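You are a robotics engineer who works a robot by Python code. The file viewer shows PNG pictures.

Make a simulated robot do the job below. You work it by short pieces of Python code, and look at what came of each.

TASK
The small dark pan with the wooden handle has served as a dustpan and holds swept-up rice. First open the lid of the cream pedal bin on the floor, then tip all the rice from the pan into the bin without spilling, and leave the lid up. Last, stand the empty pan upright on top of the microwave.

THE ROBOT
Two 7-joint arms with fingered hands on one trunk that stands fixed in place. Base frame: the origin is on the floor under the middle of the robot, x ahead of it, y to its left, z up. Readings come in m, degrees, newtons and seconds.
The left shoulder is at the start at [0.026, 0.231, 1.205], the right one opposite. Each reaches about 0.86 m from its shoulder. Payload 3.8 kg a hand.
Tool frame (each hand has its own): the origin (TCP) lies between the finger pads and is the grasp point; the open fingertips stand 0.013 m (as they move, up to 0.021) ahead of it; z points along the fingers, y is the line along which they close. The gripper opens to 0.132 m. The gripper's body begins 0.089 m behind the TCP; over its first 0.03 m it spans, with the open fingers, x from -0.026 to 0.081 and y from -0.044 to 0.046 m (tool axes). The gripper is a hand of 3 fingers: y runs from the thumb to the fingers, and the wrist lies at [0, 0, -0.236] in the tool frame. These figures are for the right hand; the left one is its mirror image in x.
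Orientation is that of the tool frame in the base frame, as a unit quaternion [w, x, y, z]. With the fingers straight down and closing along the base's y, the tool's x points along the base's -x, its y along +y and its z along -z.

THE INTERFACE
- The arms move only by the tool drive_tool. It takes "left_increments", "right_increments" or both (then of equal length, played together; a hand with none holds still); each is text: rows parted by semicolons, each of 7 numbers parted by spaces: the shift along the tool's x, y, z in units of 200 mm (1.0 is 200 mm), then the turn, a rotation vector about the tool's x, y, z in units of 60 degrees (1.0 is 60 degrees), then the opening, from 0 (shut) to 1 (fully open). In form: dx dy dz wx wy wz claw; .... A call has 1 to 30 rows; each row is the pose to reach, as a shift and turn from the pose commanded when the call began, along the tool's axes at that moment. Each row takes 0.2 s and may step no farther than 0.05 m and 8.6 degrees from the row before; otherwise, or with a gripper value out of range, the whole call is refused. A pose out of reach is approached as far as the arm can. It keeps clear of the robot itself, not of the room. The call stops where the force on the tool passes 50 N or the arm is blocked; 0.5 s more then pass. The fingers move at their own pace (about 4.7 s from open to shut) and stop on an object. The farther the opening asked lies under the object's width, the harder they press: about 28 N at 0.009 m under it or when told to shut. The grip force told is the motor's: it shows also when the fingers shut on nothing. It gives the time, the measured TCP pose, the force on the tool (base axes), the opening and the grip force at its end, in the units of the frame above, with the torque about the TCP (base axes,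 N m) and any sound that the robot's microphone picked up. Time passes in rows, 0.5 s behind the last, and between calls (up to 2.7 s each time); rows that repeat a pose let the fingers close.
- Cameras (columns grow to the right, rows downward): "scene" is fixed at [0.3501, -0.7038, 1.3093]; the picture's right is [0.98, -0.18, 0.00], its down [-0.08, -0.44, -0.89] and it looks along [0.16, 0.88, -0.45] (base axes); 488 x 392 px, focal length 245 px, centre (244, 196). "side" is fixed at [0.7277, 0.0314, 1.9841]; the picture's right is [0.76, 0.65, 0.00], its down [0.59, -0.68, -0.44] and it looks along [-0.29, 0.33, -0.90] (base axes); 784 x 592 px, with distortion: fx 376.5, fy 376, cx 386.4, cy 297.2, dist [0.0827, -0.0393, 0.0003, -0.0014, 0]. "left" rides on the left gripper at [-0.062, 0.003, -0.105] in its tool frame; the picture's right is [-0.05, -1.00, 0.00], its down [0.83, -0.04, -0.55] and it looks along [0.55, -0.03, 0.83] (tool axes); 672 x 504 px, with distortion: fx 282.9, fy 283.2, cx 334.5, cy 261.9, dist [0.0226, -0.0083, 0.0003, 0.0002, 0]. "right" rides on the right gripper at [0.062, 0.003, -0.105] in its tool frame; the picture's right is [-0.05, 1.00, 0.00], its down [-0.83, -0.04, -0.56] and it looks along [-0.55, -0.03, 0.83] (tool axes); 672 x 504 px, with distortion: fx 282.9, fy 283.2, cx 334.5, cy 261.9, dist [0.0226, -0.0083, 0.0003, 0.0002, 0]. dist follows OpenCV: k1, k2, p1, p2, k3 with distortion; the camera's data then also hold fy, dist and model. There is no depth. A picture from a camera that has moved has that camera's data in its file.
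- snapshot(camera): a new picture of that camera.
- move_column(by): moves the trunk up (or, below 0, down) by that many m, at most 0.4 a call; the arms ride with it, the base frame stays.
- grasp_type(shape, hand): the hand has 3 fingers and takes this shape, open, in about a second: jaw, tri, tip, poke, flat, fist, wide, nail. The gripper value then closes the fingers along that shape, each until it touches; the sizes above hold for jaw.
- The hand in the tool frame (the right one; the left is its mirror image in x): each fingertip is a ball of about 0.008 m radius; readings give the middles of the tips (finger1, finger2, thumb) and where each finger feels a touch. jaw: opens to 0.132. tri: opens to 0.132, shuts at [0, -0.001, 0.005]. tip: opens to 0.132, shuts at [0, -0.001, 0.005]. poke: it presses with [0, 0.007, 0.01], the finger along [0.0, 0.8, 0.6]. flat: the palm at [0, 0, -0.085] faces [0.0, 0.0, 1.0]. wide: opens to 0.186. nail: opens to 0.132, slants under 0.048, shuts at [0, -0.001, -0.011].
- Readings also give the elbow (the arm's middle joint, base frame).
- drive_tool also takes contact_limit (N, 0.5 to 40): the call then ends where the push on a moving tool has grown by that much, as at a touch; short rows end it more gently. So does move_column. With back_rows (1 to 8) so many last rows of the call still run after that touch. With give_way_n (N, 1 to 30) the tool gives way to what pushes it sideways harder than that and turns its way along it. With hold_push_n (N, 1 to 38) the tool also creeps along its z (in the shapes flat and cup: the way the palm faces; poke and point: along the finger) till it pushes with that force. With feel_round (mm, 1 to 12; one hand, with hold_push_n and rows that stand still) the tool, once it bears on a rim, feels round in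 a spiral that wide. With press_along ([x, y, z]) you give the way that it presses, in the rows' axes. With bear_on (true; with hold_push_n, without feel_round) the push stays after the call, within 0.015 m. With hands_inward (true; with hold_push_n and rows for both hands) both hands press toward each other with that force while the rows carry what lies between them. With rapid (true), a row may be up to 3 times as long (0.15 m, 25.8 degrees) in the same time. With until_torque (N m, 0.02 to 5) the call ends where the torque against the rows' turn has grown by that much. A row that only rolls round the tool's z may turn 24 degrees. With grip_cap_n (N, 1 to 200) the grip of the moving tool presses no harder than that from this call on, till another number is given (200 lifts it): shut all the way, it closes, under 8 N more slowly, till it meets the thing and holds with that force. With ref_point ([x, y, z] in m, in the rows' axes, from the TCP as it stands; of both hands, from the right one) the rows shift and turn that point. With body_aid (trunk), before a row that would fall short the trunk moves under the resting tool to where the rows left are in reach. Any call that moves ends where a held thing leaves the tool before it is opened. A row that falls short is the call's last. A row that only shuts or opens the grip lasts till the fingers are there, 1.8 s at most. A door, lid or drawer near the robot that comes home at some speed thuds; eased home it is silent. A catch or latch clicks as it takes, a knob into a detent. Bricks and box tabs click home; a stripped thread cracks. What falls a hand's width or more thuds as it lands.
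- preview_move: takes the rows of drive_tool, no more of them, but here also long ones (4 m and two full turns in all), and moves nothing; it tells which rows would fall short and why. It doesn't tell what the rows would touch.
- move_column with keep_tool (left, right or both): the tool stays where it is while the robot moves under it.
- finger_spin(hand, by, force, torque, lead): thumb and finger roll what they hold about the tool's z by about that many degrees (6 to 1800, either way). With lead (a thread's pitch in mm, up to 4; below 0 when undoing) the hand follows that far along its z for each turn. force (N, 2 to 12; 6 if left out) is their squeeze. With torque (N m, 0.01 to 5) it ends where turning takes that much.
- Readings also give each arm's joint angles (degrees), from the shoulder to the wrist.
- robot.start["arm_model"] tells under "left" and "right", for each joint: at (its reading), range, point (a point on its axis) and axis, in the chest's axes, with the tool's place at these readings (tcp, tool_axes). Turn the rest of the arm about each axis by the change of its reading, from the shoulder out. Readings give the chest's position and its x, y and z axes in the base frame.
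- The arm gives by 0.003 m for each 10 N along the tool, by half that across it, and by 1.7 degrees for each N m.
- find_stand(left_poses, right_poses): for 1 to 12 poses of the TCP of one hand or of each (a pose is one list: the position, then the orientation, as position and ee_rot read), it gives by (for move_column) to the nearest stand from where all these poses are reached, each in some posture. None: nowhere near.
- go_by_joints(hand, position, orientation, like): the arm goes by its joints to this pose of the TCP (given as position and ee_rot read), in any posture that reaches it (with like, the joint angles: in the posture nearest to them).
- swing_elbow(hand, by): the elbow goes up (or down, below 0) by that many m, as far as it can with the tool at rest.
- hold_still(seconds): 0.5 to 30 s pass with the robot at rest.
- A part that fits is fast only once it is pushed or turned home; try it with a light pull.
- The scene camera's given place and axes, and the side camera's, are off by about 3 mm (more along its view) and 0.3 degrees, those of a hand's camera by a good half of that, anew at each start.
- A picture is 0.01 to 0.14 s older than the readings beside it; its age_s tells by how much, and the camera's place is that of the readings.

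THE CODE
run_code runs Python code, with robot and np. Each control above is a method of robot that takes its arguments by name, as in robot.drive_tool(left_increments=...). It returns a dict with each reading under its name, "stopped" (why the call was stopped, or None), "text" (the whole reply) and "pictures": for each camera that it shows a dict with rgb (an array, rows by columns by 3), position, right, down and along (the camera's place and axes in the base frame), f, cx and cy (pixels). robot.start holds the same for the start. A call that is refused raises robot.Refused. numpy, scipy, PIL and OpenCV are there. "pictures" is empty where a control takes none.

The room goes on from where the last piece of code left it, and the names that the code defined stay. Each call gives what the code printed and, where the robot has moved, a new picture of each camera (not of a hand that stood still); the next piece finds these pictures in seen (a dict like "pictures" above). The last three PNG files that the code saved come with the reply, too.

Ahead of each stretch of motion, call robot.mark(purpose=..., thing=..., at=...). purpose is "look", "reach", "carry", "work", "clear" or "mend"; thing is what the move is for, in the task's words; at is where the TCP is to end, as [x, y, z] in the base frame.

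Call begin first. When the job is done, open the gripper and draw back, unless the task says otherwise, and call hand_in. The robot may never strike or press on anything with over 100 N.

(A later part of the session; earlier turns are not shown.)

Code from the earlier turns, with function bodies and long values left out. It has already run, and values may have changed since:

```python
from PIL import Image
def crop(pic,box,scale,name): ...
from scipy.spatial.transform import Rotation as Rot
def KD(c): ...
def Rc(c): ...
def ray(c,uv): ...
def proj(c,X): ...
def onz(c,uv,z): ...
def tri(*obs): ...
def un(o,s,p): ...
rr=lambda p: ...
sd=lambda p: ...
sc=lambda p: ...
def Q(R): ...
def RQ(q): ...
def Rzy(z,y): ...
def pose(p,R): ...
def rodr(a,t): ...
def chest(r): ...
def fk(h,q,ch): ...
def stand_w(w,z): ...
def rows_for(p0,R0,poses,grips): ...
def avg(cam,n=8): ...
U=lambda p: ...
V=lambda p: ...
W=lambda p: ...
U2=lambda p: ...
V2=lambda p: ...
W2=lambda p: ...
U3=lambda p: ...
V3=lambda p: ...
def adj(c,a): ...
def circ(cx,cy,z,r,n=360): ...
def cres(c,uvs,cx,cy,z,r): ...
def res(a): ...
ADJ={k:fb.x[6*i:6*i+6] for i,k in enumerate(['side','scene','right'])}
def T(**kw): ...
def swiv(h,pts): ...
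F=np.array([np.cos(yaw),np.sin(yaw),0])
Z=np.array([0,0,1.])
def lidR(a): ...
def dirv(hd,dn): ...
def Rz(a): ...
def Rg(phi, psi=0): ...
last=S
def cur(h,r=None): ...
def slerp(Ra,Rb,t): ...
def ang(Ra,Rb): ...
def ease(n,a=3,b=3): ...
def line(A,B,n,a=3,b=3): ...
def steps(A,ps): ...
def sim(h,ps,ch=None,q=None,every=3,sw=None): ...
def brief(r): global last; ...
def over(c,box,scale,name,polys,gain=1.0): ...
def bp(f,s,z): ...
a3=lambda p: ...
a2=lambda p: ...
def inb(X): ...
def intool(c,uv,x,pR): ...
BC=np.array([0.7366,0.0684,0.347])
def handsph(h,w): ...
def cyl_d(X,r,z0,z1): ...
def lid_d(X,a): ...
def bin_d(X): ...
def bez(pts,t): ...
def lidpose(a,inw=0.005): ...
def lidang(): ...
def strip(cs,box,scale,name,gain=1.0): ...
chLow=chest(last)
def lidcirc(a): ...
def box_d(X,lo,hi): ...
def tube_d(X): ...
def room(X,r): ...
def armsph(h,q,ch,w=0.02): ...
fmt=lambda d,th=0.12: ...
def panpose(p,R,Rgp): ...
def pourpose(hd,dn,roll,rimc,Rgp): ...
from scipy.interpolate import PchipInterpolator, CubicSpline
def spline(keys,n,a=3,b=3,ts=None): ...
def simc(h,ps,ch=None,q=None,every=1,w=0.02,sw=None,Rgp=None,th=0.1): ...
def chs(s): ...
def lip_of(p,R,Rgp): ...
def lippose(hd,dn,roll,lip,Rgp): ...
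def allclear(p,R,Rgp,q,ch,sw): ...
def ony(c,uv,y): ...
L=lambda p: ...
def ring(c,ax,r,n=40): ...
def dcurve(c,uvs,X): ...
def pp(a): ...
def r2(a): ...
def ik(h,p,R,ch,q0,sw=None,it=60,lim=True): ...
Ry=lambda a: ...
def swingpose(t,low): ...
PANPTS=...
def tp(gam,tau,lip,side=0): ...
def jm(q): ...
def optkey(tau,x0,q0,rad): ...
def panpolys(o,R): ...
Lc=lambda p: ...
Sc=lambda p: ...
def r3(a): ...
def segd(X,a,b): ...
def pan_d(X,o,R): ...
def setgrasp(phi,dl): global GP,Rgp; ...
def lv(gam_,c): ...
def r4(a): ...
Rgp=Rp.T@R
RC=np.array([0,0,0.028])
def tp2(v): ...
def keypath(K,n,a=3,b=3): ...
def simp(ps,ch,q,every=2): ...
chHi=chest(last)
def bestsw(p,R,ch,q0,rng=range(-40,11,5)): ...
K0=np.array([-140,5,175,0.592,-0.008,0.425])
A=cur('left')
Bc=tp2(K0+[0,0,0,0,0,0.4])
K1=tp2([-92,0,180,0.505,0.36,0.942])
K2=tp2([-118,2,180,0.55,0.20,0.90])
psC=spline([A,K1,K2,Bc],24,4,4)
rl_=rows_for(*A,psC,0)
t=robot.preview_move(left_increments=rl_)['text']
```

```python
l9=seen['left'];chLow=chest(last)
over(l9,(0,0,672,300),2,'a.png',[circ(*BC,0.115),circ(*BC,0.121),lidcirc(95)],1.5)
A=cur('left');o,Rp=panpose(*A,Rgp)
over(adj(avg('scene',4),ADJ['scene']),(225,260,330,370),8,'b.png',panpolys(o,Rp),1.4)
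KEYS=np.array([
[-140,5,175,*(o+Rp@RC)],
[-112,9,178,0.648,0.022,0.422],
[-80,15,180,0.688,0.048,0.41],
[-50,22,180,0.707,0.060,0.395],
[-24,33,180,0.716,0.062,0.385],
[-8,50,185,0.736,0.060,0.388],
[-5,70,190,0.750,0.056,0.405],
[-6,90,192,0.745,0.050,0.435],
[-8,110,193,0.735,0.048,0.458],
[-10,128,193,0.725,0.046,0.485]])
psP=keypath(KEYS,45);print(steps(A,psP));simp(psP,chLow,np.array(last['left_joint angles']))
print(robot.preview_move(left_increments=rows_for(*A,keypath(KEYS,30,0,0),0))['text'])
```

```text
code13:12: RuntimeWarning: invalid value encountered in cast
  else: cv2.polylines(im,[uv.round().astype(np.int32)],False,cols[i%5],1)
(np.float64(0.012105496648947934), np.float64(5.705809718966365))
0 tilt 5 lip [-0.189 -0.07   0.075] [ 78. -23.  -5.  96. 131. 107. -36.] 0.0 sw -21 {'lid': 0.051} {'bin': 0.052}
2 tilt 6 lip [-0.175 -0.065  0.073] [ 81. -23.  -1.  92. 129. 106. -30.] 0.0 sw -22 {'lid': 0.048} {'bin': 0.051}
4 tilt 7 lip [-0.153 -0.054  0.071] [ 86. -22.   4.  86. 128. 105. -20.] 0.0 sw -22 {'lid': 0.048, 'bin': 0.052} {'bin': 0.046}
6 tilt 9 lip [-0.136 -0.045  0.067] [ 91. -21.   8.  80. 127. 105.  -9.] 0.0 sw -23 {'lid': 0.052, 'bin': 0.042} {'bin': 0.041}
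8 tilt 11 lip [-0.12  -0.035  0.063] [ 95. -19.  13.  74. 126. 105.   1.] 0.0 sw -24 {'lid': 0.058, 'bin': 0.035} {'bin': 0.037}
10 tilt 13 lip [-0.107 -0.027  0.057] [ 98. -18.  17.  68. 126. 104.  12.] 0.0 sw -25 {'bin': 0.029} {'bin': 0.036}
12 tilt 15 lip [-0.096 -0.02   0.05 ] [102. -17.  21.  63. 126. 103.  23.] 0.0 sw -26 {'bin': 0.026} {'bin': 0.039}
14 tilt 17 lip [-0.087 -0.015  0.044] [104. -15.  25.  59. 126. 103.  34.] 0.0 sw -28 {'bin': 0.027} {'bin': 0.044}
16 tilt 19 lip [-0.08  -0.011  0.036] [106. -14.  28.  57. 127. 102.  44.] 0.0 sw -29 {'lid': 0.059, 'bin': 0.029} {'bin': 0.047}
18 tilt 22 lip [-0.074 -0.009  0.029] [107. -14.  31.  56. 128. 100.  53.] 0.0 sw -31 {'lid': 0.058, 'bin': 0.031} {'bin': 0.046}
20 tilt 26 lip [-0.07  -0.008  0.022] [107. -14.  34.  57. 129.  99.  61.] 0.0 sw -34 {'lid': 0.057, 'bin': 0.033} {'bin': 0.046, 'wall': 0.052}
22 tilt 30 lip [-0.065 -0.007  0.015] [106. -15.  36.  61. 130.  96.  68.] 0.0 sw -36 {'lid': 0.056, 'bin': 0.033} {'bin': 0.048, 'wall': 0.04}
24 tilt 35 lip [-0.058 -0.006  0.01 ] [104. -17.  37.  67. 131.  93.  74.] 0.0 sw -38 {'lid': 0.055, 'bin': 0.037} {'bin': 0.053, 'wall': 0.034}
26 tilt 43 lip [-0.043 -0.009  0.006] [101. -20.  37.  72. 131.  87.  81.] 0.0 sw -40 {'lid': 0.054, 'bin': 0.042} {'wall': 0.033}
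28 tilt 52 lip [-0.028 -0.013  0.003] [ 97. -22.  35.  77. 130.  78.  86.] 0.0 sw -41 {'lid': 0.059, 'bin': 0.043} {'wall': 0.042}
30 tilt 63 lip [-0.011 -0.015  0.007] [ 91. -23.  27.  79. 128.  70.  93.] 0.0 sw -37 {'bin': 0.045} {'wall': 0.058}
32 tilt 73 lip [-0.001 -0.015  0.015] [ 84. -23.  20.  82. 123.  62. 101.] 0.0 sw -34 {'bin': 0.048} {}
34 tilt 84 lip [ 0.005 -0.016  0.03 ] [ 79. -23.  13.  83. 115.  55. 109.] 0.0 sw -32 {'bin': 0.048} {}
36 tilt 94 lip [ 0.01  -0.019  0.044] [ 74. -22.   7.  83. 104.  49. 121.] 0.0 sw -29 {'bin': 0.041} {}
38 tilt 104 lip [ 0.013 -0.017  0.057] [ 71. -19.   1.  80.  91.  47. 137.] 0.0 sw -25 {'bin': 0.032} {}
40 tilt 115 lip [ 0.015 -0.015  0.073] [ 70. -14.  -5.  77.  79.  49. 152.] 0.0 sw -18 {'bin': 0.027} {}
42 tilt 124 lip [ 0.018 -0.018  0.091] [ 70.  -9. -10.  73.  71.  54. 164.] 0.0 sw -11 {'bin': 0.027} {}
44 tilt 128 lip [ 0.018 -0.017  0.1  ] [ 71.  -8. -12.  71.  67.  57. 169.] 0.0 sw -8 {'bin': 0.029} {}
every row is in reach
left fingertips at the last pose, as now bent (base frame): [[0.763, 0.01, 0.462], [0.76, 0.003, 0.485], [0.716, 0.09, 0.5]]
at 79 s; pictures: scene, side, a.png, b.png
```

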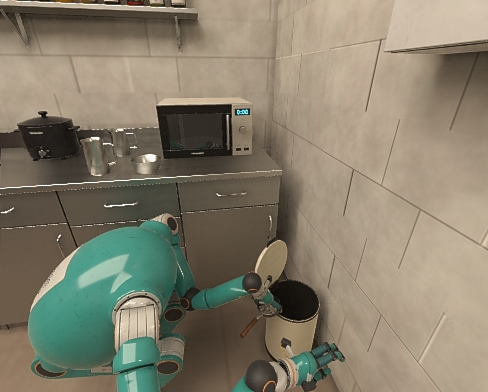

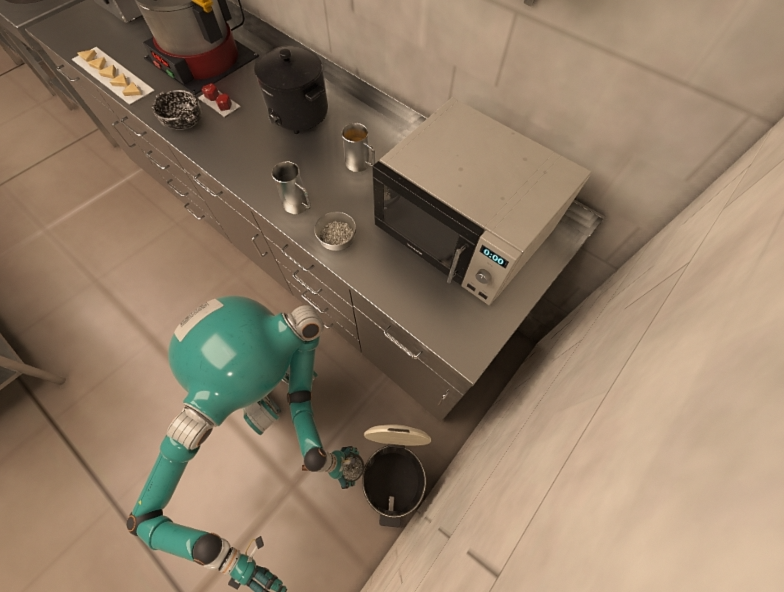

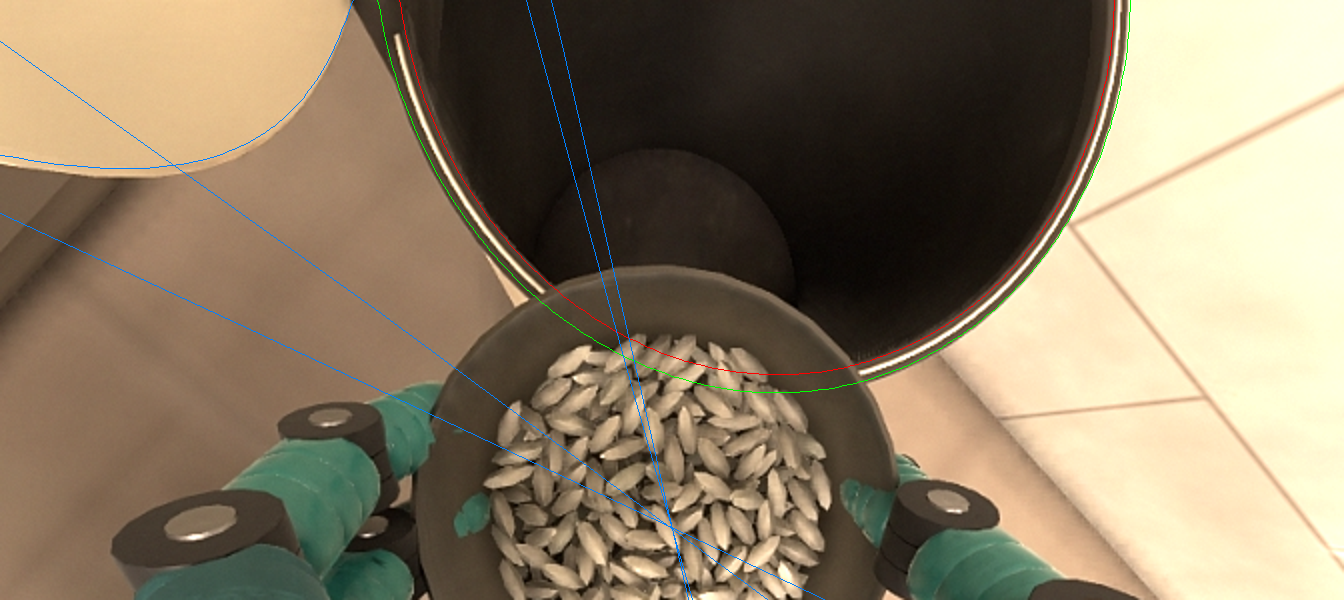

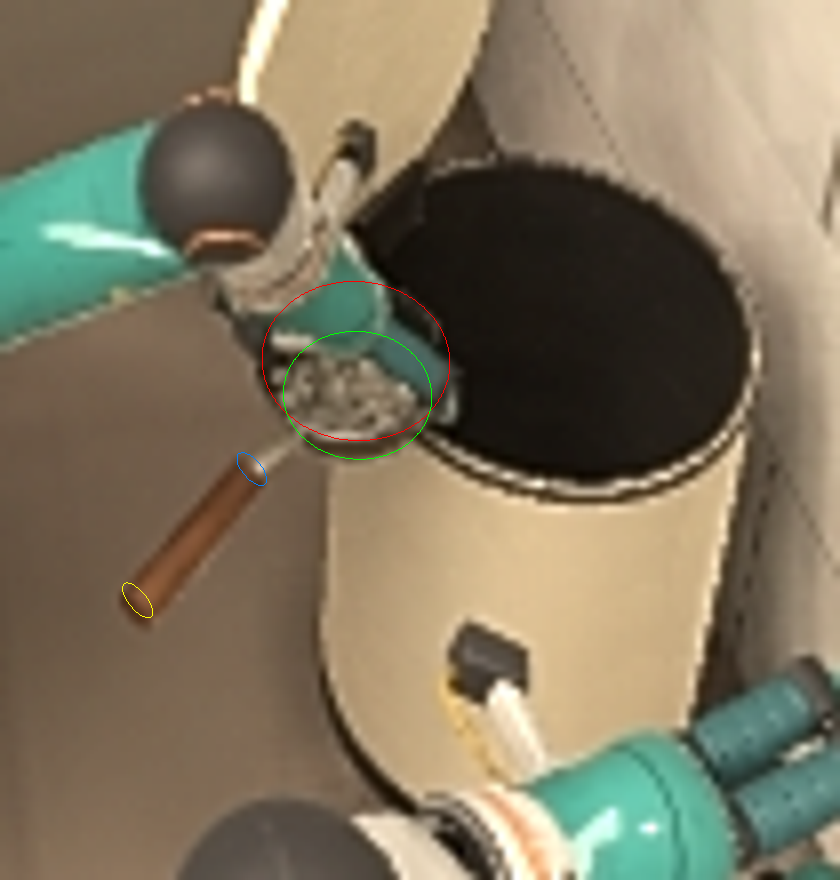

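```python
Ps=[tp2(k) for k in KEYS];TS=np.cumsum([0]+[max(np.linalg.norm(x[0]-y[0])/0.03,ang(x[1],y[1])/8.6) for x,y in zip(Ps,Ps[1:])]);TS/=TS[-1]
fP=PchipInterpolator(TS,KEYS)
def seg(t0,t1,n,a=3,b=3): return [tp2(fP(np.clip(t0+(t1-t0)*t,0,1))) for t in ease(n,a,b)]
A=cur('left');ps=seg(0,TS[5],30,3,6);print(steps(A,ps))
robot.mark(purpose='work',thing='tip the rice from the pan into the bin',at=Ps[-1][0].round(3).tolist())
brief(robot.drive_tool(left_increments=rows_for(*A,ps,0)))
print(ps[-1][0],ang(ps[-1][1],cur('left')[1]))
```

```text
(np.float64(0.012729990218729495), np.float64(5.748999393674658))
stopped: None t 85.6
left [0.7395, 0.0594, 0.378] z [ 0.43  0.15 -0.89] F [0.0, 0.1, -2.8] T [-0.01, 0.08, -0.01] w 0.0836 27.8 q [94.8, -17.2, 26.9, 75.6, 136.9, 84.7, 88.6] el [0.3522, 0.0586, 0.5079]
right [0.6625, -0.3613, 0.6013] z [ 0.91  0.19 -0.38] F [0.1, 0.0, 0.5] T [-0.01, -0.01, -0.02] w 0.0471 0.0 q [38.1, 67.0, 27.1, 125.4, 49.6, -53.5, 22.8] el [0.2048, -0.5247, 0.5639]
left_touch [[-0.0107, 0.0504, -0.0028], [0.0109, 0.0459, 0.0045], [-0.0001, -0.0444, -0.0091]]
left joints allow a turn about the tool's z of [280.0, -80.0]
trunk travel left (down, up) [-0.027, 0.455]
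chest position [0.1275, 0.0005, 0.7285]
chest axes [[0.6745, 0.0, -0.7383], [0.0, 1.0, 0.0], [0.7383, 0.0, 0.6745]]
[0.739  0.0609 0.3792] 0.2323259710361668
at 86 s; pictures: scene, left, side
```

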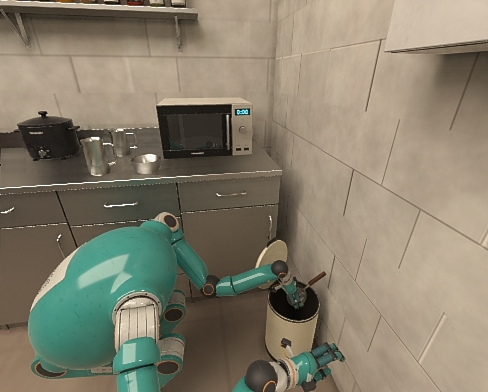

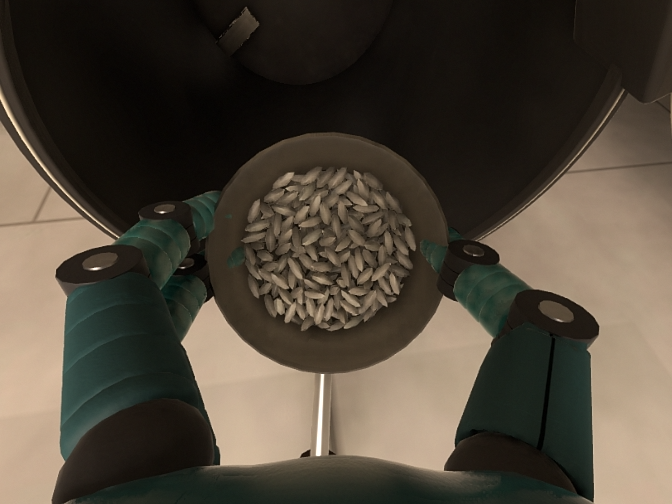

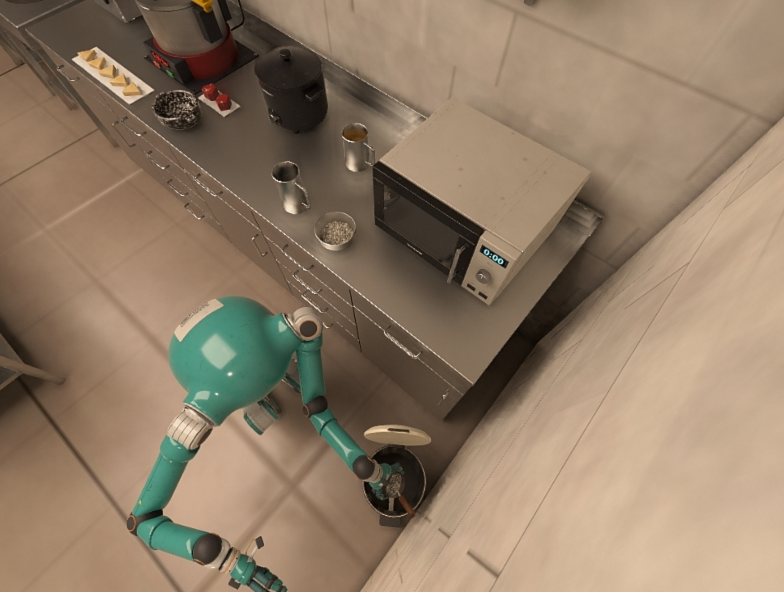

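```python
A=cur('left');ps=seg(TS[5],TS[8],30,2,3);print(steps(A,ps))
rl_=rows_for(*A,ps,0);t=robot.preview_move(left_increments=rl_)['text'];print(t)
if t.startswith('every row'): brief(robot.drive_tool(left_increments=rl_))
```

```text
(np.float64(0.003997991112687626), np.float64(2.313421652536814))
every row is in reach
left fingertips at the last pose, as now bent (base frame): [[0.764, 0.01, 0.43], [0.768, 0.005, 0.453], [0.73, 0.094, 0.471]]
stopped: None t 92.1
left [0.743, 0.0503, 0.4567] z [ 0.92  0.38 -0.04] F [1.2, 0.6, -2.1] T [0.08, -0.01, 0.03] w 0.0834 27.7 q [71.7, -4.5, -16.7, 79.5, 98.6, 60.0, 145.2] el [0.2898, 0.1357, 0.4242]
right [0.6625, -0.3612, 0.6013] z [ 0.91  0.19 -0.38] F [-1.4, 0.5, 0.7] T [-0.02, -0.01, 0.01] w 0.0471 0.1 q [38.1, 67.0, 27.2, 125.4, 49.7, -53.5, 22.8] el [0.2055, -0.5275, 0.5622]
left_touch [[-0.0098, 0.0505, -0.0016], [0.011, 0.0467, 0.0032], [0.0003, -0.0438, -0.0087]]
left joints allow a turn about the tool's z of [350.0, -20.0]
trunk travel left (down, up) [-0.027, 0.455]
chest position [0.128, -0.0004, 0.7267]
chest axes [[0.6743, 0.0, -0.7385], [0.0, 1.0, -0.0001], [0.7385, 0.0, 0.6743]]
at 92 s; pictures: scene, left, side
```

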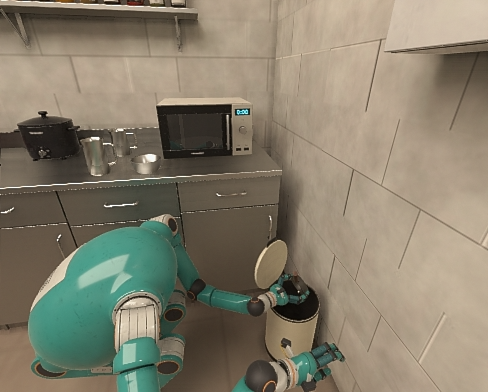

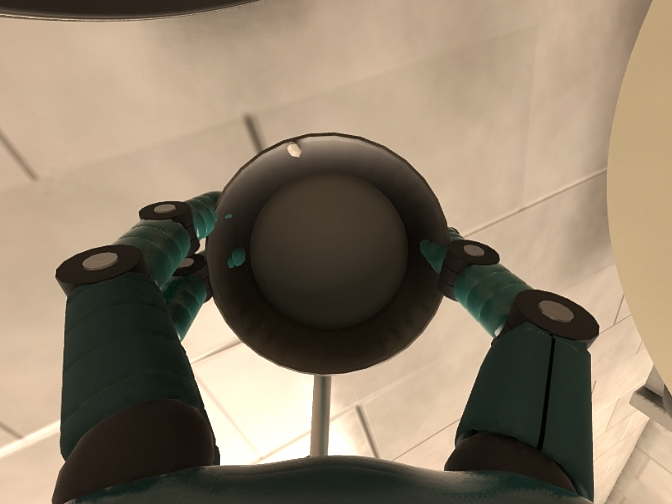

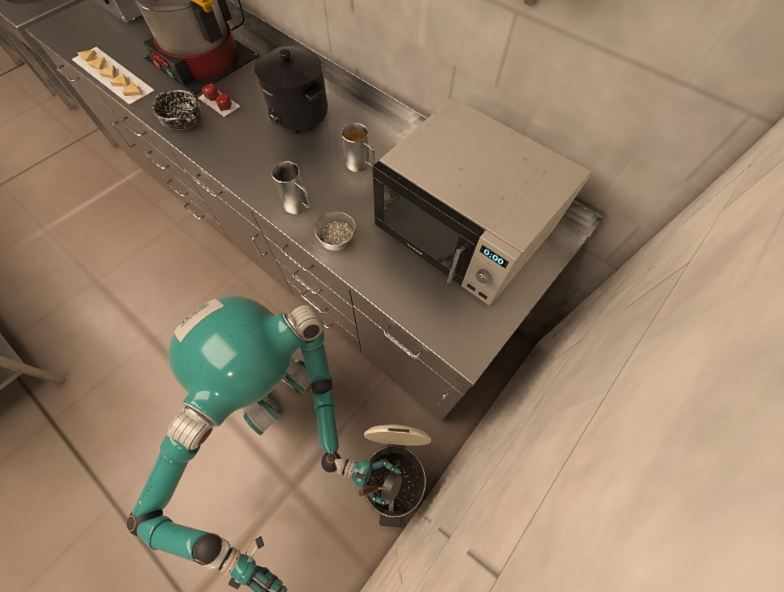

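```python
A=cur('left');ps=seg(TS[8],1,10,2,2);ps+=[ps[-1]]*3
simp(ps[:10],chest(last),np.array(last['left_joint angles']),3)
rl_=rows_for(*A,ps,0);t=robot.preview_move(left_increments=rl_)['text'];print(t)
if t.startswith('every row'): brief(robot.drive_tool(left_increments=rl_))
crop(avg('side'),(335,420,455,540),8,'a.png')
```

```text
0 tilt 111 lip [ 0.015 -0.016  0.066] [ 72.  -4. -17.  79.  98.  60. 146.] 0.0 sw -2 {'bin': 0.028} {}
3 tilt 117 lip [ 0.016 -0.015  0.077] [ 72.  -2. -20.  77.  92.  61. 153.] 0.0 sw 1 {'bin': 0.026} {}
6 tilt 123 lip [ 0.017 -0.014  0.09 ] [ 73.  -0. -23.  74.  86.  64. 161.] 0.0 sw 5 {'bin': 0.027} {}
9 tilt 128 lip [ 0.018 -0.017  0.1  ] [ 74.   1. -24.  72.  82.  66. 165.] 0.0 sw 8 {'bin': 0.029} {}
every row is in reach
left fingertips at the last pose, as now bent (base frame): [[0.764, 0.013, 0.463], [0.76, 0.005, 0.485], [0.716, 0.092, 0.5]]
stopped: None t 95.0
left [0.7333, 0.0508, 0.4871] z [0.88 0.39 0.27] F [-0.8, -0.2, -2.6] T [0.06, -0.05, -0.02] w 0.0833 28.1 q [73.5, 0.5, -23.9, 71.6, 81.1, 65.5, 165.4] el [0.3014, 0.1566, 0.4234]
right [0.6625, -0.3612, 0.6013] z [ 0.91  0.19 -0.38] F [1.0, -1.2, -0.8] T [-0.05, 0.01, 0.03] w 0.0471 0.2 q [38.1, 67.0, 27.2, 125.4, 49.7, -53.5, 22.8] el [0.2055, -0.5275, 0.5622]
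left_mean force [-0.1, 0.08, -2.78]
left_touch [[-0.0109, 0.0498, -0.002], [0.0106, 0.046, 0.0042], [-0.0003, -0.0435, -0.0075]]
right_mean force [0.01, -0.26, 0.05]
left joints allow a turn about the tool's z of [350.0, 0.0]
trunk travel left (down, up) [-0.027, 0.455]
chest position [0.128, -0.0004, 0.7267]
chest axes [[0.6743, 0.0, -0.7384], [0.0, 1.0, 0.0], [0.7384, 0.0, 0.6743]]
at 95 s; pictures: scene, left, side, a.png
```

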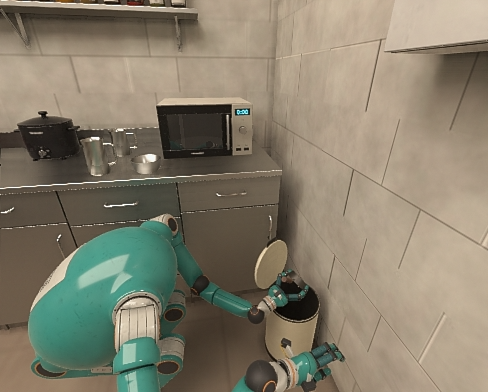

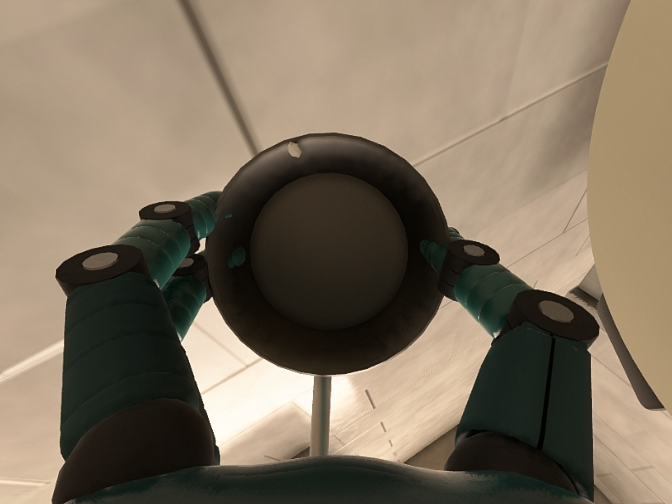

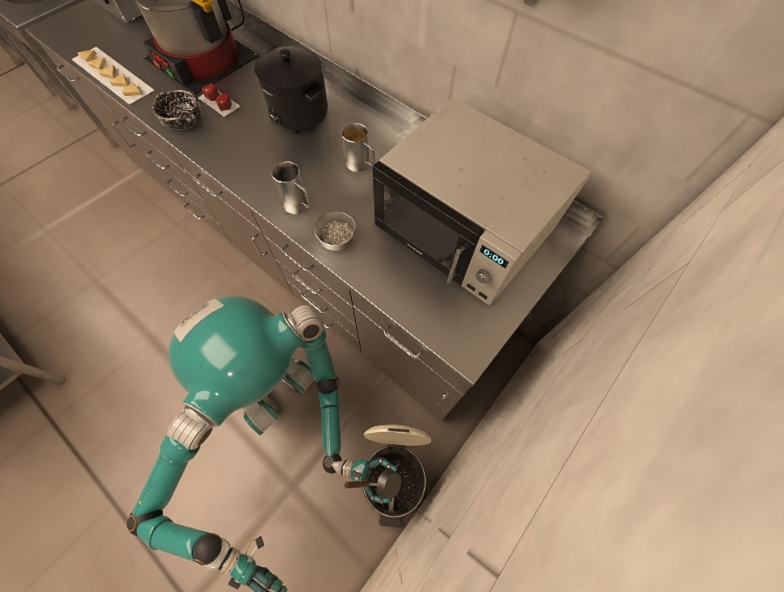

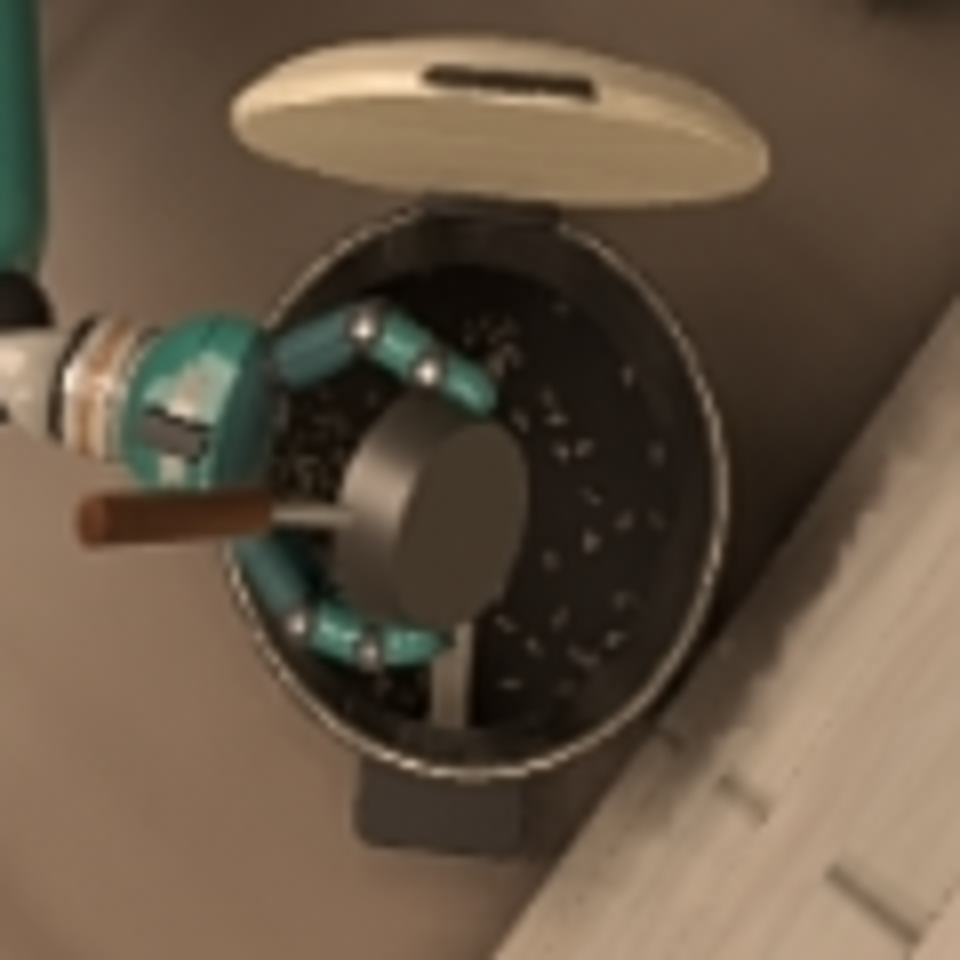

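```python
l10=avg('left',6)
im=np.clip((l10['rgb']/255.)**0.7*255*1.2,0,255).astype(np.uint8)
crop(im,(255,120,345,190),12,'a.png')
A=cur('left');o,Rp=panpose(*A,Rgp)
oo,dd=ray(l10,(294,150));oo=Rp.T@(oo-o);dd=Rp.T@dd
for z in [0.028,0.025,0.022,0.018]:
    X=oo+dd*(z-oo[2])/dd[2];print(X,np.hypot(*X[:2]),np.degrees(np.arctan2(X[1],X[0])))
print('gravity in pan',Rp.T@-Z)
```

```text
[-0.0411 -0.0183  0.028 ] 0.045017343763458326 -156.01375339590234
[-0.0417 -0.0186  0.025 ] 0.045687835679508466 -155.99345263487305
[-0.0423 -0.0189  0.022 ] 0.04635833316526154 -155.97373910605464
[-0.0431 -0.0193  0.018 ] 0.04725233806711611 -155.94832467468686
gravity in pan [-0.7263 -0.3039  0.6166]
at 95 s; pictures: a.png
```

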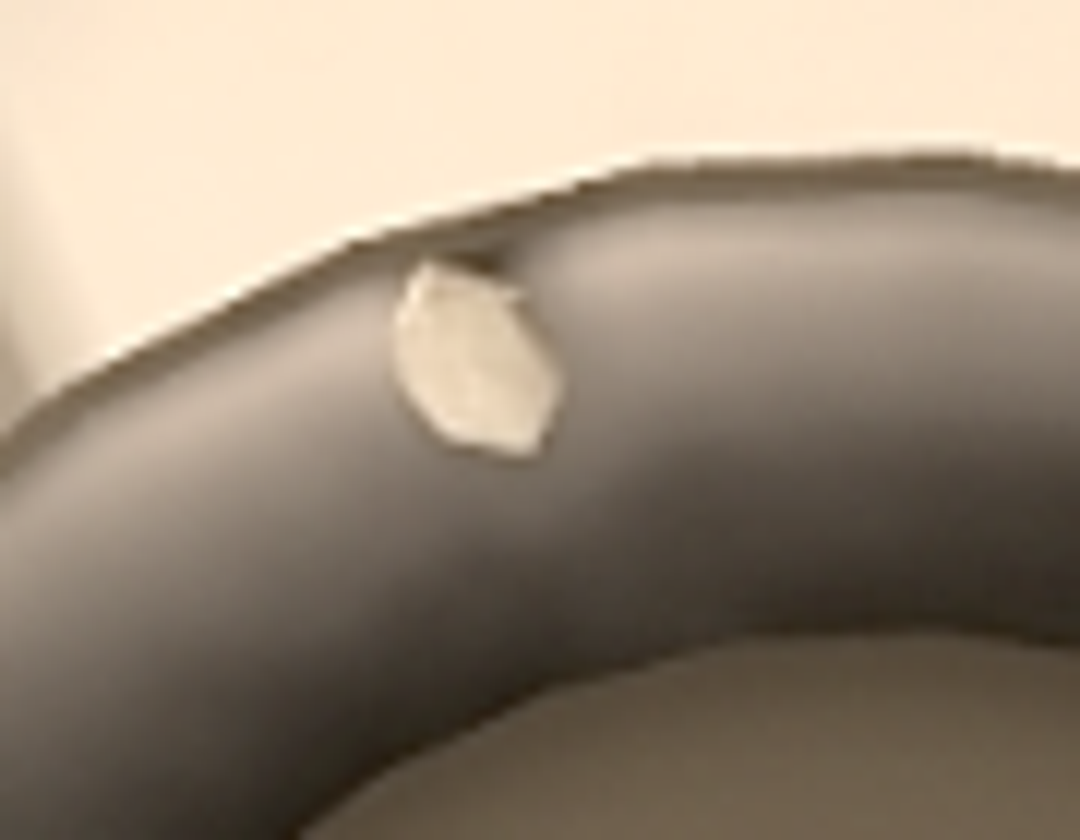

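```python
A=cur('left');sd_=dirv(13,20)
c0=A[0]+Z*0.004-dirv(13,0)*0.002
ps=[(c0+sd_*a,A[1]) for a in [0.018,-0.022,0.018,-0.022,0.018,-0.022,0.0,0.0,0.0]]
simp(ps[:2],chest(last),np.array(last['left_joint angles']),1)
rl_=rows_for(*A,ps,0);t=robot.preview_move(left_increments=rl_)['text'];print(t)
robot.mark(purpose='work',thing='shake the last rice grain from the pan into the bin',at=c0.round(3).tolist())
if t.startswith('every row'): brief(robot.drive_tool(left_increments=rl_,rapid=True))
```

```text
0 tilt 128 lip [ 0.032 -0.013  0.098] [ 76.   1. -23.  68.  82.  65. 167.] 0.0 sw 8 {'bin': 0.034} {}
1 tilt 128 lip [-0.004 -0.021  0.112] [ 70.  -0. -25.  78.  81.  66. 161.] 0.0 sw 5 {'lid': 0.06, 'bin': 0.039} {}
every row is in reach
left fingertips at the last pose, as now bent (base frame): [[0.762, 0.012, 0.467], [0.758, 0.004, 0.489], [0.714, 0.091, 0.504]]
stopped: None t 97.1
left [0.7304, 0.05, 0.4915] z [0.88 0.39 0.27] F [1.0, -0.8, -2.7] T [0.05, -0.05, 0.03] w 0.0831 28.1 q [72.7, -0.7, -22.5, 72.7, 79.7, 64.5, 164.2] el [0.296, 0.1528, 0.4242]
right [0.6624, -0.3612, 0.6013] z [ 0.91  0.19 -0.38] F [0.0, -1.3, -0.8] T [-0.01, -0.02, 0.03] w 0.0471 0.0 q [38.1, 67.0, 27.2, 125.4, 49.7, -53.5, 22.8] el [0.2055, -0.5275, 0.5622]
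left_mean force [0.26, 0.1, -2.65]
left_touch [[-0.0103, 0.0496, -0.0014], [0.0103, 0.0457, 0.0043], [0.0001, -0.0429, -0.0078]]
right_mean force [0.25, 0.3, -0.04]
left joints allow a turn about the tool's z of [350.0, 0.0]
trunk travel left (down, up) [-0.027, 0.455]
chest position [0.128, -0.0004, 0.7267]
chest axes [[0.6743, 0.0, -0.7384], [0.0, 1.0, 0.0], [0.7384, 0.0, 0.6743]]
at 97 s; pictures: scene, left, side
```

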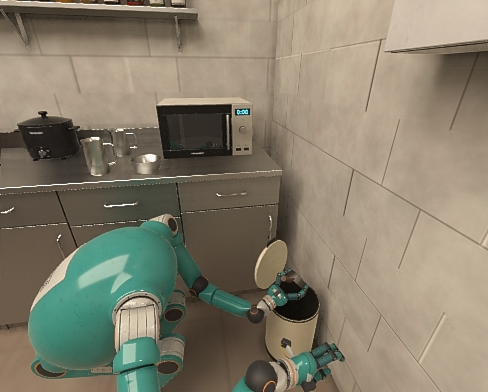

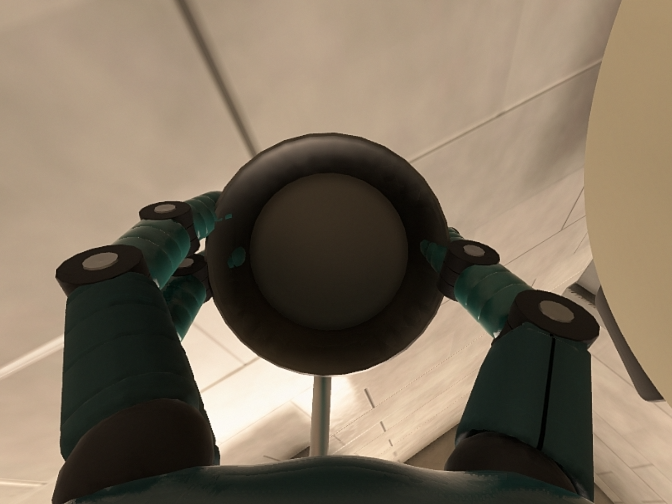

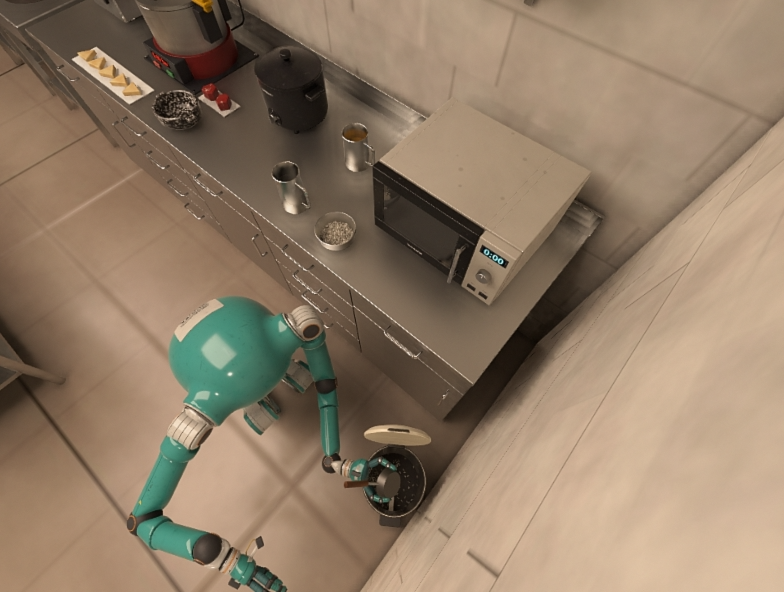

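```python
A=cur('left');chLow=chest(last)
KB=np.array([-135,12,185,0.61,-0.01,0.47]);B=tp2(KB);print(ang(A[1],B[1]),Rot.from_matrix(A[1].T@B[1]).as_rotvec())
psB=[(bez([A[0],(A[0]+B[0])/2+F*0.04+Z*0.0,B[0]],t),slerp(A[1],B[1],t)) for t in ease(25,3,3)];print(steps(A,psB))
q=simp(psB,chLow,np.array(last['left_joint angles']))
print(robot.preview_move(left_increments=rows_for(*A,psB,0))['text'])
for s in [-0.34,-0.24,-0.14,-0.042]: q=simp([(B[0]+Z*(s+0.442),B[1])],chs(s),q)
PL=np.array([0.40,0.765,1.166])
for gp in [-100,-115]:
    print(gp)
    ks=[(B[0]+Z*0.4,B[1]),tp2([-122,16,200,0.585,0.28,1.08]),tp2([gp,12,230,0.48,0.56,1.25]),tp2([gp,0,230,PL[0],PL[1],PL[2]+0.028+0.025])]
    psU=spline(ks,30,3,4);print(steps(ks[0],psU));simp(psU,chHi,q)
```

```text
150.59905171217312 [-1.5781 -0.167   2.0953]
(np.float64(0.007055443638045487), np.float64(6.845411441462434))
0 tilt 127 lip [ 0.013 -0.017  0.104] [ 72.  -1. -23.  74.  80.  63. 162.] 0.0 sw 5 {'bin': 0.033} {}
2 tilt 123 lip [ 0.007 -0.029  0.101] [ 69.  -0. -22.  80.  84.  58. 150.] 0.0 sw 3 {'bin': 0.037} {}
4 tilt 115 lip [-0.007 -0.041  0.096] [ 64.  -1. -21.  89.  93.  49. 129.] 0.0 sw 0 {'lid': 0.052, 'bin': 0.05} {}
6 tilt 105 lip [-0.023 -0.05   0.091] [ 62.  -2. -20.  96. 107.  45. 103.] 0.0 sw -3 {'lid': 0.037} {}
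8 tilt 95 lip [-0.04  -0.053  0.088] [ 62.  -0. -21. 103. 124.  50.  78.] 0.0 sw -1 {'lid': 0.026} {}
10 tilt 84 lip [-0.06  -0.059  0.087] [ 63.   2. -22. 108. 137.  59.  58.] 0.0 sw 3 {'lid': 0.02} {}
12 tilt 72 lip [-0.078 -0.059  0.087] [ 67.   3. -23. 111. 145.  71.  43.] 0.0 sw 6 {'lid': 0.021} {}
14 tilt 60 lip [-0.096 -0.058  0.09 ] [ 71.   4. -24. 111. 151.  83.  31.] 0.0 sw 8 {'lid': 0.028} {}
16 tilt 48 lip [-0.113 -0.056  0.094] [ 76.   4. -24. 110. 155.  95.  20.] 0.0 sw 10 {'lid': 0.041} {}
18 tilt 36 lip [-0.132 -0.058  0.1  ] [ 81.   3. -25. 108. 158. 105.  11.] 0.0 sw 13 {'lid': 0.059} {}
20 tilt 24 lip [-0.151 -0.06   0.106] [ 86.   3. -27. 103. 160. 115.   3.] 0.0 sw 15 {} {}
22 tilt 15 lip [-0.168 -0.072  0.111] [ 84. -10. -17.  98. 143. 115. -18.] 0.0 sw -1 {} {}
24 tilt 12 lip [-0.174 -0.083  0.113] [ 84. -14. -15.  96. 137. 115. -25.] 0.0 sw -5 {'lid': 0.059} {}
every row is in reach
left fingertips at the last pose, as now bent (base frame): [[0.588, 0.039, 0.456], [0.576, 0.023, 0.443], [0.651, -0.037, 0.467]]
0 tilt 12 lip [-0.174 -0.083  0.215] [ 83. -14. -12.  90. 141. 111. -23.] 0.0 sw -4 {} {}
0 tilt 12 lip [-0.174 -0.083  0.315] [ 80. -14. -10.  84. 143. 108. -21.] 0.0 sw -3 {} {}
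0 tilt 12 lip [-0.174 -0.083  0.415] [ 76. -15.  -9.  77. 146. 105. -19.] 0.0 sw -1 {} {}
0 tilt 12 lip [-0.174 -0.083  0.513] [ 71. -16.  -7.  70. 148. 102. -18.] 0.0 sw 0 {} {}
-100
(np.float64(0.036764777449071674), np.float64(2.72315913135366))
0 tilt 12 lip [-0.174 -0.076  0.518] [ 71. -15.  -7.  72. 148. 103. -18.] 0.0 sw 0 {} {}
2 tilt 13 lip [-0.174 -0.041  0.542] [ 70. -12.  -6.  79. 148. 107. -22.] 0.0 sw 1 {} {}
4 tilt 14 lip [-0.175  0.014  0.58 ] [ 70.  -8.  -4.  88. 148. 113. -29.] 0.0 sw 2 {} {}
6 tilt 14 lip [-0.178  0.069  0.619] [ 72.  -8.   6.  95. 141. 115. -40.] 0.0 sw -5 {} {}
8 tilt 15 lip [-0.183  0.123  0.66 ] [ 77.  -9.  16. 100. 134. 115. -52.] 0.0 sw -12 {} {}
10 tilt 16 lip [-0.192  0.176  0.702] [ 83.  -8.  26. 102. 127. 115. -62.] 0.0 sw -19 {} {}
12 tilt 16 lip [-0.203  0.224  0.747] [ 90.  -4.  33. 102. 120. 115. -70.] 0.0 sw -24 {} {}
14 tilt 16 lip [-0.219  0.276  0.791] [ 97.   1.  39. 100. 115. 115. -76.] 0.0 sw -28 {} {}
16 tilt 16 lip [-0.238  0.328  0.832] [102.   9.  42.  96. 111. 115. -79.] 0.0 sw -31 {} {}
18 tilt 15 lip [-0.256  0.378  0.866] [106.  17.  44.  90. 108. 115. -82.] 0.0 sw -34 {} {}
20 tilt 13 lip [-0.279  0.435  0.888] [110.  26.  46.  84. 108. 114. -84.] 0.0 sw -38 {} {}
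22 tilt 10 lip [-0.304  0.496  0.897] [112.  36.  49.  76. 108. 112. -86.] 0.0 sw -43 {'mw': 0.058} {'mw': 0.058}
24 tilt 6 lip [-0.329  0.56   0.892] [113.  45.  53.  65. 110. 110. -88.] 0.0 sw -49 {'mw': 0.048} {'mw': 0.046}
26 tilt 2 lip [-0.353  0.619  0.881] [116.  56.  56.  51. 111. 106. -87.] 0.0 sw -54 {'mw': 0.036} {'mw': 0.035}
28 tilt 0 lip [-0.365  0.653  0.874] [118.  63.  56.  39. 111. 103. -84.] 0.0 sw -56 {'mw': 0.027} {'mw': 0.027}
29 tilt 0 lip [-0.345  0.649  0.872] [119.  65.  56.  36. 111. 102. -83.] 0.0 sw -57 {'mw': 0.026} {'mw': 0.025}
-115
(np.float64(0.03675741429926548), np.float64(2.063671547624516))
0 tilt 12 lip [-0.174 -0.076  0.518] [ 71. -15.  -7.  72. 148. 103. -18.] 0.0 sw 0 {} {}
2 tilt 13 lip [-0.174 -0.041  0.541] [ 70. -12.  -6.  79. 148. 107. -22.] 0.0 sw 1 {} {}
4 tilt 14 lip [-0.175  0.013  0.58 ] [ 71.  -8.  -4.  88. 148. 113. -28.] 0.0 sw 2 {} {}
6 tilt 15 lip [-0.178  0.068  0.619] [ 72.  -9.   6.  94. 141. 115. -39.] 0.0 sw -5 {} {}
8 tilt 15 lip [-0.183  0.122  0.66 ] [ 77.  -9.  16.  99. 133. 115. -51.] 0.0 sw -12 {} {}
10 tilt 16 lip [-0.191  0.176  0.702] [ 83.  -8.  26. 102. 127. 115. -62.] 0.0 sw -19 {} {}
12 tilt 16 lip [-0.203  0.225  0.747] [ 90.  -4.  33. 103. 121. 115. -72.] 0.0 sw -24 {} {}
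14 tilt 16 lip [-0.218  0.275  0.791] [ 97.   1.  39. 101. 116. 115. -81.] 0.0 sw -28 {} {}
16 tilt 16 lip [-0.237  0.327  0.832] [102.   9.  43.  98. 113. 115. -88.] 0.0 sw -32 {} {}
18 tilt 15 lip [-0.257  0.38   0.866] [107.  17.  46.  94. 112. 115. -94.] 0.0 sw -36 {} {}
20 tilt 13 lip [-0.279  0.435  0.889] [110.  26.  48.  88. 112. 115. -99.] 0.0 sw -41 {} {}
22 tilt 10 lip [-0.304  0.497  0.897] [ 112.   36.   51.   80.  113.  113. -103.] 0.0 sw -46 {'mw': 0.057} {'mw': 0.057}
24 tilt 6 lip [-0.33   0.561  0.892] [ 114.   46.   55.   69.  114.  111. -104.] 0.0 sw -52 {'mw': 0.049} {'mw': 0.046}
26 tilt 2 lip [-0.353  0.62   0.881] [ 116.   56.   58.   54.  115.  107. -103.] 0.0 sw -56 {'mw': 0.036} {'mw': 0.035}
28 tilt 0 lip [-0.365  0.653  0.874] [ 118.   64.   58.   42.  116.  104. -100.] 0.0 sw -59 {'mw': 0.028} {'mw': 0.027}
29 tilt 0 lip [-0.357  0.652  0.872] [ 119.   65.   58.   39.  116.  103. -100.] 0.0 sw -60 {'mw': 0.026} {'mw': 0.025}
at 97 s; pictures: scene, side
```

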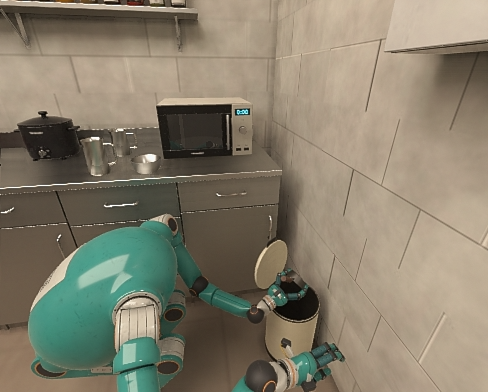

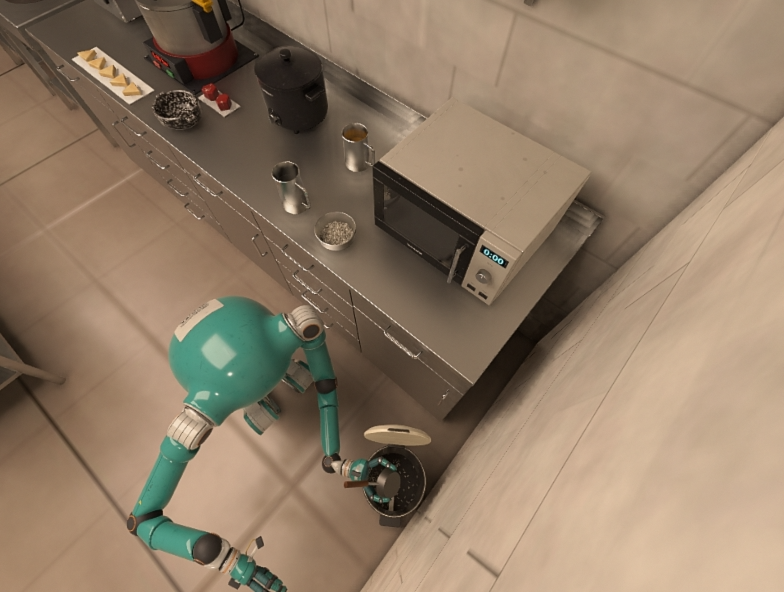

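```python
KB=np.array([-135,14,185,0.615,-0.02,0.455]);B=tp2(KB)
psB=[(bez([A[0],A[0]*0.62+B[0]*0.38+F*0.09,B[0]],t),slerp(A[1],B[1],t)) for t in ease(24,3,3)];print(steps(A,psB))
q=simp(psB,chLow,np.array(last['left_joint angles']))
mm=1;qq=np.array(last['left_joint angles'])
for p,R in psB:
    qq,e,_=ik('left',p,R,chLow,qq);mm=min(mm,room(*armsph('left',qq,chLow,0.09))['lid'])
rl_=rows_for(*A,psB,0);t=robot.preview_move(left_increments=rl_)['text'];print(t,mm)
if t.startswith('every row') and mm>0.04:
    robot.mark(purpose='carry',thing='empty pan to the top of the microwave',at=[0.39,0.77,1.187])
    brief(robot.drive_tool(left_increments=rl_))
    if last['stopped'] is None:
        l11=avg('left',3);s11=avg('side')
        Image.fromarray(np.clip((l11['rgb']/255.)**0.7*255*1.1,0,255).astype(np.uint8)).save('a.png')
        brief(robot.move_column(by=0.4))
```

```text
(np.float64(0.010664955056154559), np.float64(7.122247412007311))
0 tilt 127 lip [ 0.014 -0.018  0.104] [ 72.  -1. -23.  74.  80.  63. 162.] 0.0 sw 5 {'bin': 0.033} {}
2 tilt 123 lip [ 0.012 -0.034  0.1  ] [ 70.  -1. -22.  78.  84.  58. 151.] 0.0 sw 3 {'bin': 0.037} {}
4 tilt 115 lip [ 0.004 -0.052  0.094] [ 67.  -2. -21.  85.  92.  49. 129.] 0.0 sw 0 {'bin': 0.05} {}
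6 tilt 104 lip [-0.008 -0.066  0.089] [ 65.  -3. -19.  91. 106.  45. 103.] 0.0 sw -3 {'lid': 0.058} {}
8 tilt 93 lip [-0.023 -0.076  0.085] [ 65.  -3. -19.  97. 122.  49.  77.] 0.0 sw -2 {'lid': 0.053} {}
10 tilt 82 lip [-0.04  -0.079  0.082] [ 68.  -1. -21. 100. 135.  58.  57.] 0.0 sw 1 {'lid': 0.05} {}
12 tilt 70 lip [-0.058 -0.08   0.082] [ 71.  -0. -22. 103. 144.  69.  41.] 0.0 sw 4 {'lid': 0.052} {}
14 tilt 57 lip [-0.08  -0.082  0.083] [ 75.  -0. -23. 103. 149.  81.  28.] 0.0 sw 6 {'lid': 0.058} {}
16 tilt 45 lip [-0.1   -0.078  0.086] [ 79.  -0. -23. 102. 152.  93.  17.] 0.0 sw 8 {} {}
18 tilt 33 lip [-0.124 -0.077  0.09 ] [ 83.  -0. -25. 100. 154. 103.   8.] 0.0 sw 10 {} {}
20 tilt 21 lip [-0.15  -0.08   0.094] [ 86.  -1. -26.  97. 156. 113.  -1.] 0.0 sw 13 {} {}
22 tilt 15 lip [-0.166 -0.09   0.096] [ 85.  -7. -22.  94. 147. 115. -14.] 0.0 sw 5 {} {}
23 tilt 14 lip [-0.169 -0.093  0.096] [ 85.  -8. -21.  94. 145. 115. -16.] 0.0 sw 3 {} {}
every row is in reach
left fingertips at the last pose, as now bent (base frame): [[0.594, 0.03, 0.44], [0.582, 0.013, 0.427], [0.656, -0.047, 0.453]] 0.05022268098264195
stopped: None t 102.2
left [0.621, -0.0149, 0.4479] z [ 0.51  0.29 -0.81] F [-0.8, -0.5, -2.2] T [0.04, -0.08, 0.01] w 0.0826 28.4 q [83.1, -13.1, -16.5, 93.5, 138.3, 111.2, -20.8] el [0.3123, 0.0772, 0.4674]
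right [0.6624, -0.3613, 0.6013] z [ 0.91  0.19 -0.38] F [0.5, -0.5, -0.1] T [-0.01, -0.01, 0.04] w 0.0471 0.1 q [38.1, 67.0, 27.1, 125.4, 49.6, -53.5, 22.8] el [0.207, -0.5258, 0.5626]
left_touch [[-0.0099, 0.0503, -0.0039], [0.0102, 0.0464, 0.0039], [-0.0002, -0.0429, -0.0073]]
left joints allow a turn about the tool's z of [150.0, -200.0]
trunk travel left (down, up) [-0.027, 0.455]
chest position [0.1278, -0.0005, 0.7272]
chest axes [[0.6746, 0.0001, -0.7382], [0.0, 1.0, 0.0001], [0.7382, -0.0001, 0.6746]]
stopped: None t 107.7
left [0.621, -0.0165, 0.8454] z [ 0.52  0.29 -0.8 ] F [0.0, -0.2, -2.1] T [0.05, -0.05, 0.02] w 0.0826 28.4 q [70.7, -23.6, 3.4, 66.5, 134.8, 92.2, -20.5] el [0.2526, 0.0546, 0.9415]
right [0.6602, -0.3607, 1.0002] z [ 0.91  0.19 -0.37] F [-0.4, 1.0, 0.2] T [0.0, -0.01, 0.0] w 0.0471 0.0 q [39.1, 61.6, -1.7, 104.6, 48.2, -46.9, 17.9] el [0.1829, -0.5051, 0.9876]
left_touch [[-0.0098, 0.0507, -0.0045], [0.0109, 0.0456, 0.0037], [0.0004, -0.043, -0.0079]]
trunk travel left (down, up) [-0.427, 0.055]
chest position [0.0233, 0.0008, 1.1296]
chest axes [[0.9412, 0.0, -0.3377], [0.0, 1.0, -0.0001], [0.3377, 0.0001, 0.9412]]
at 108 s; pictures: scene, right, left, side, a.png
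```

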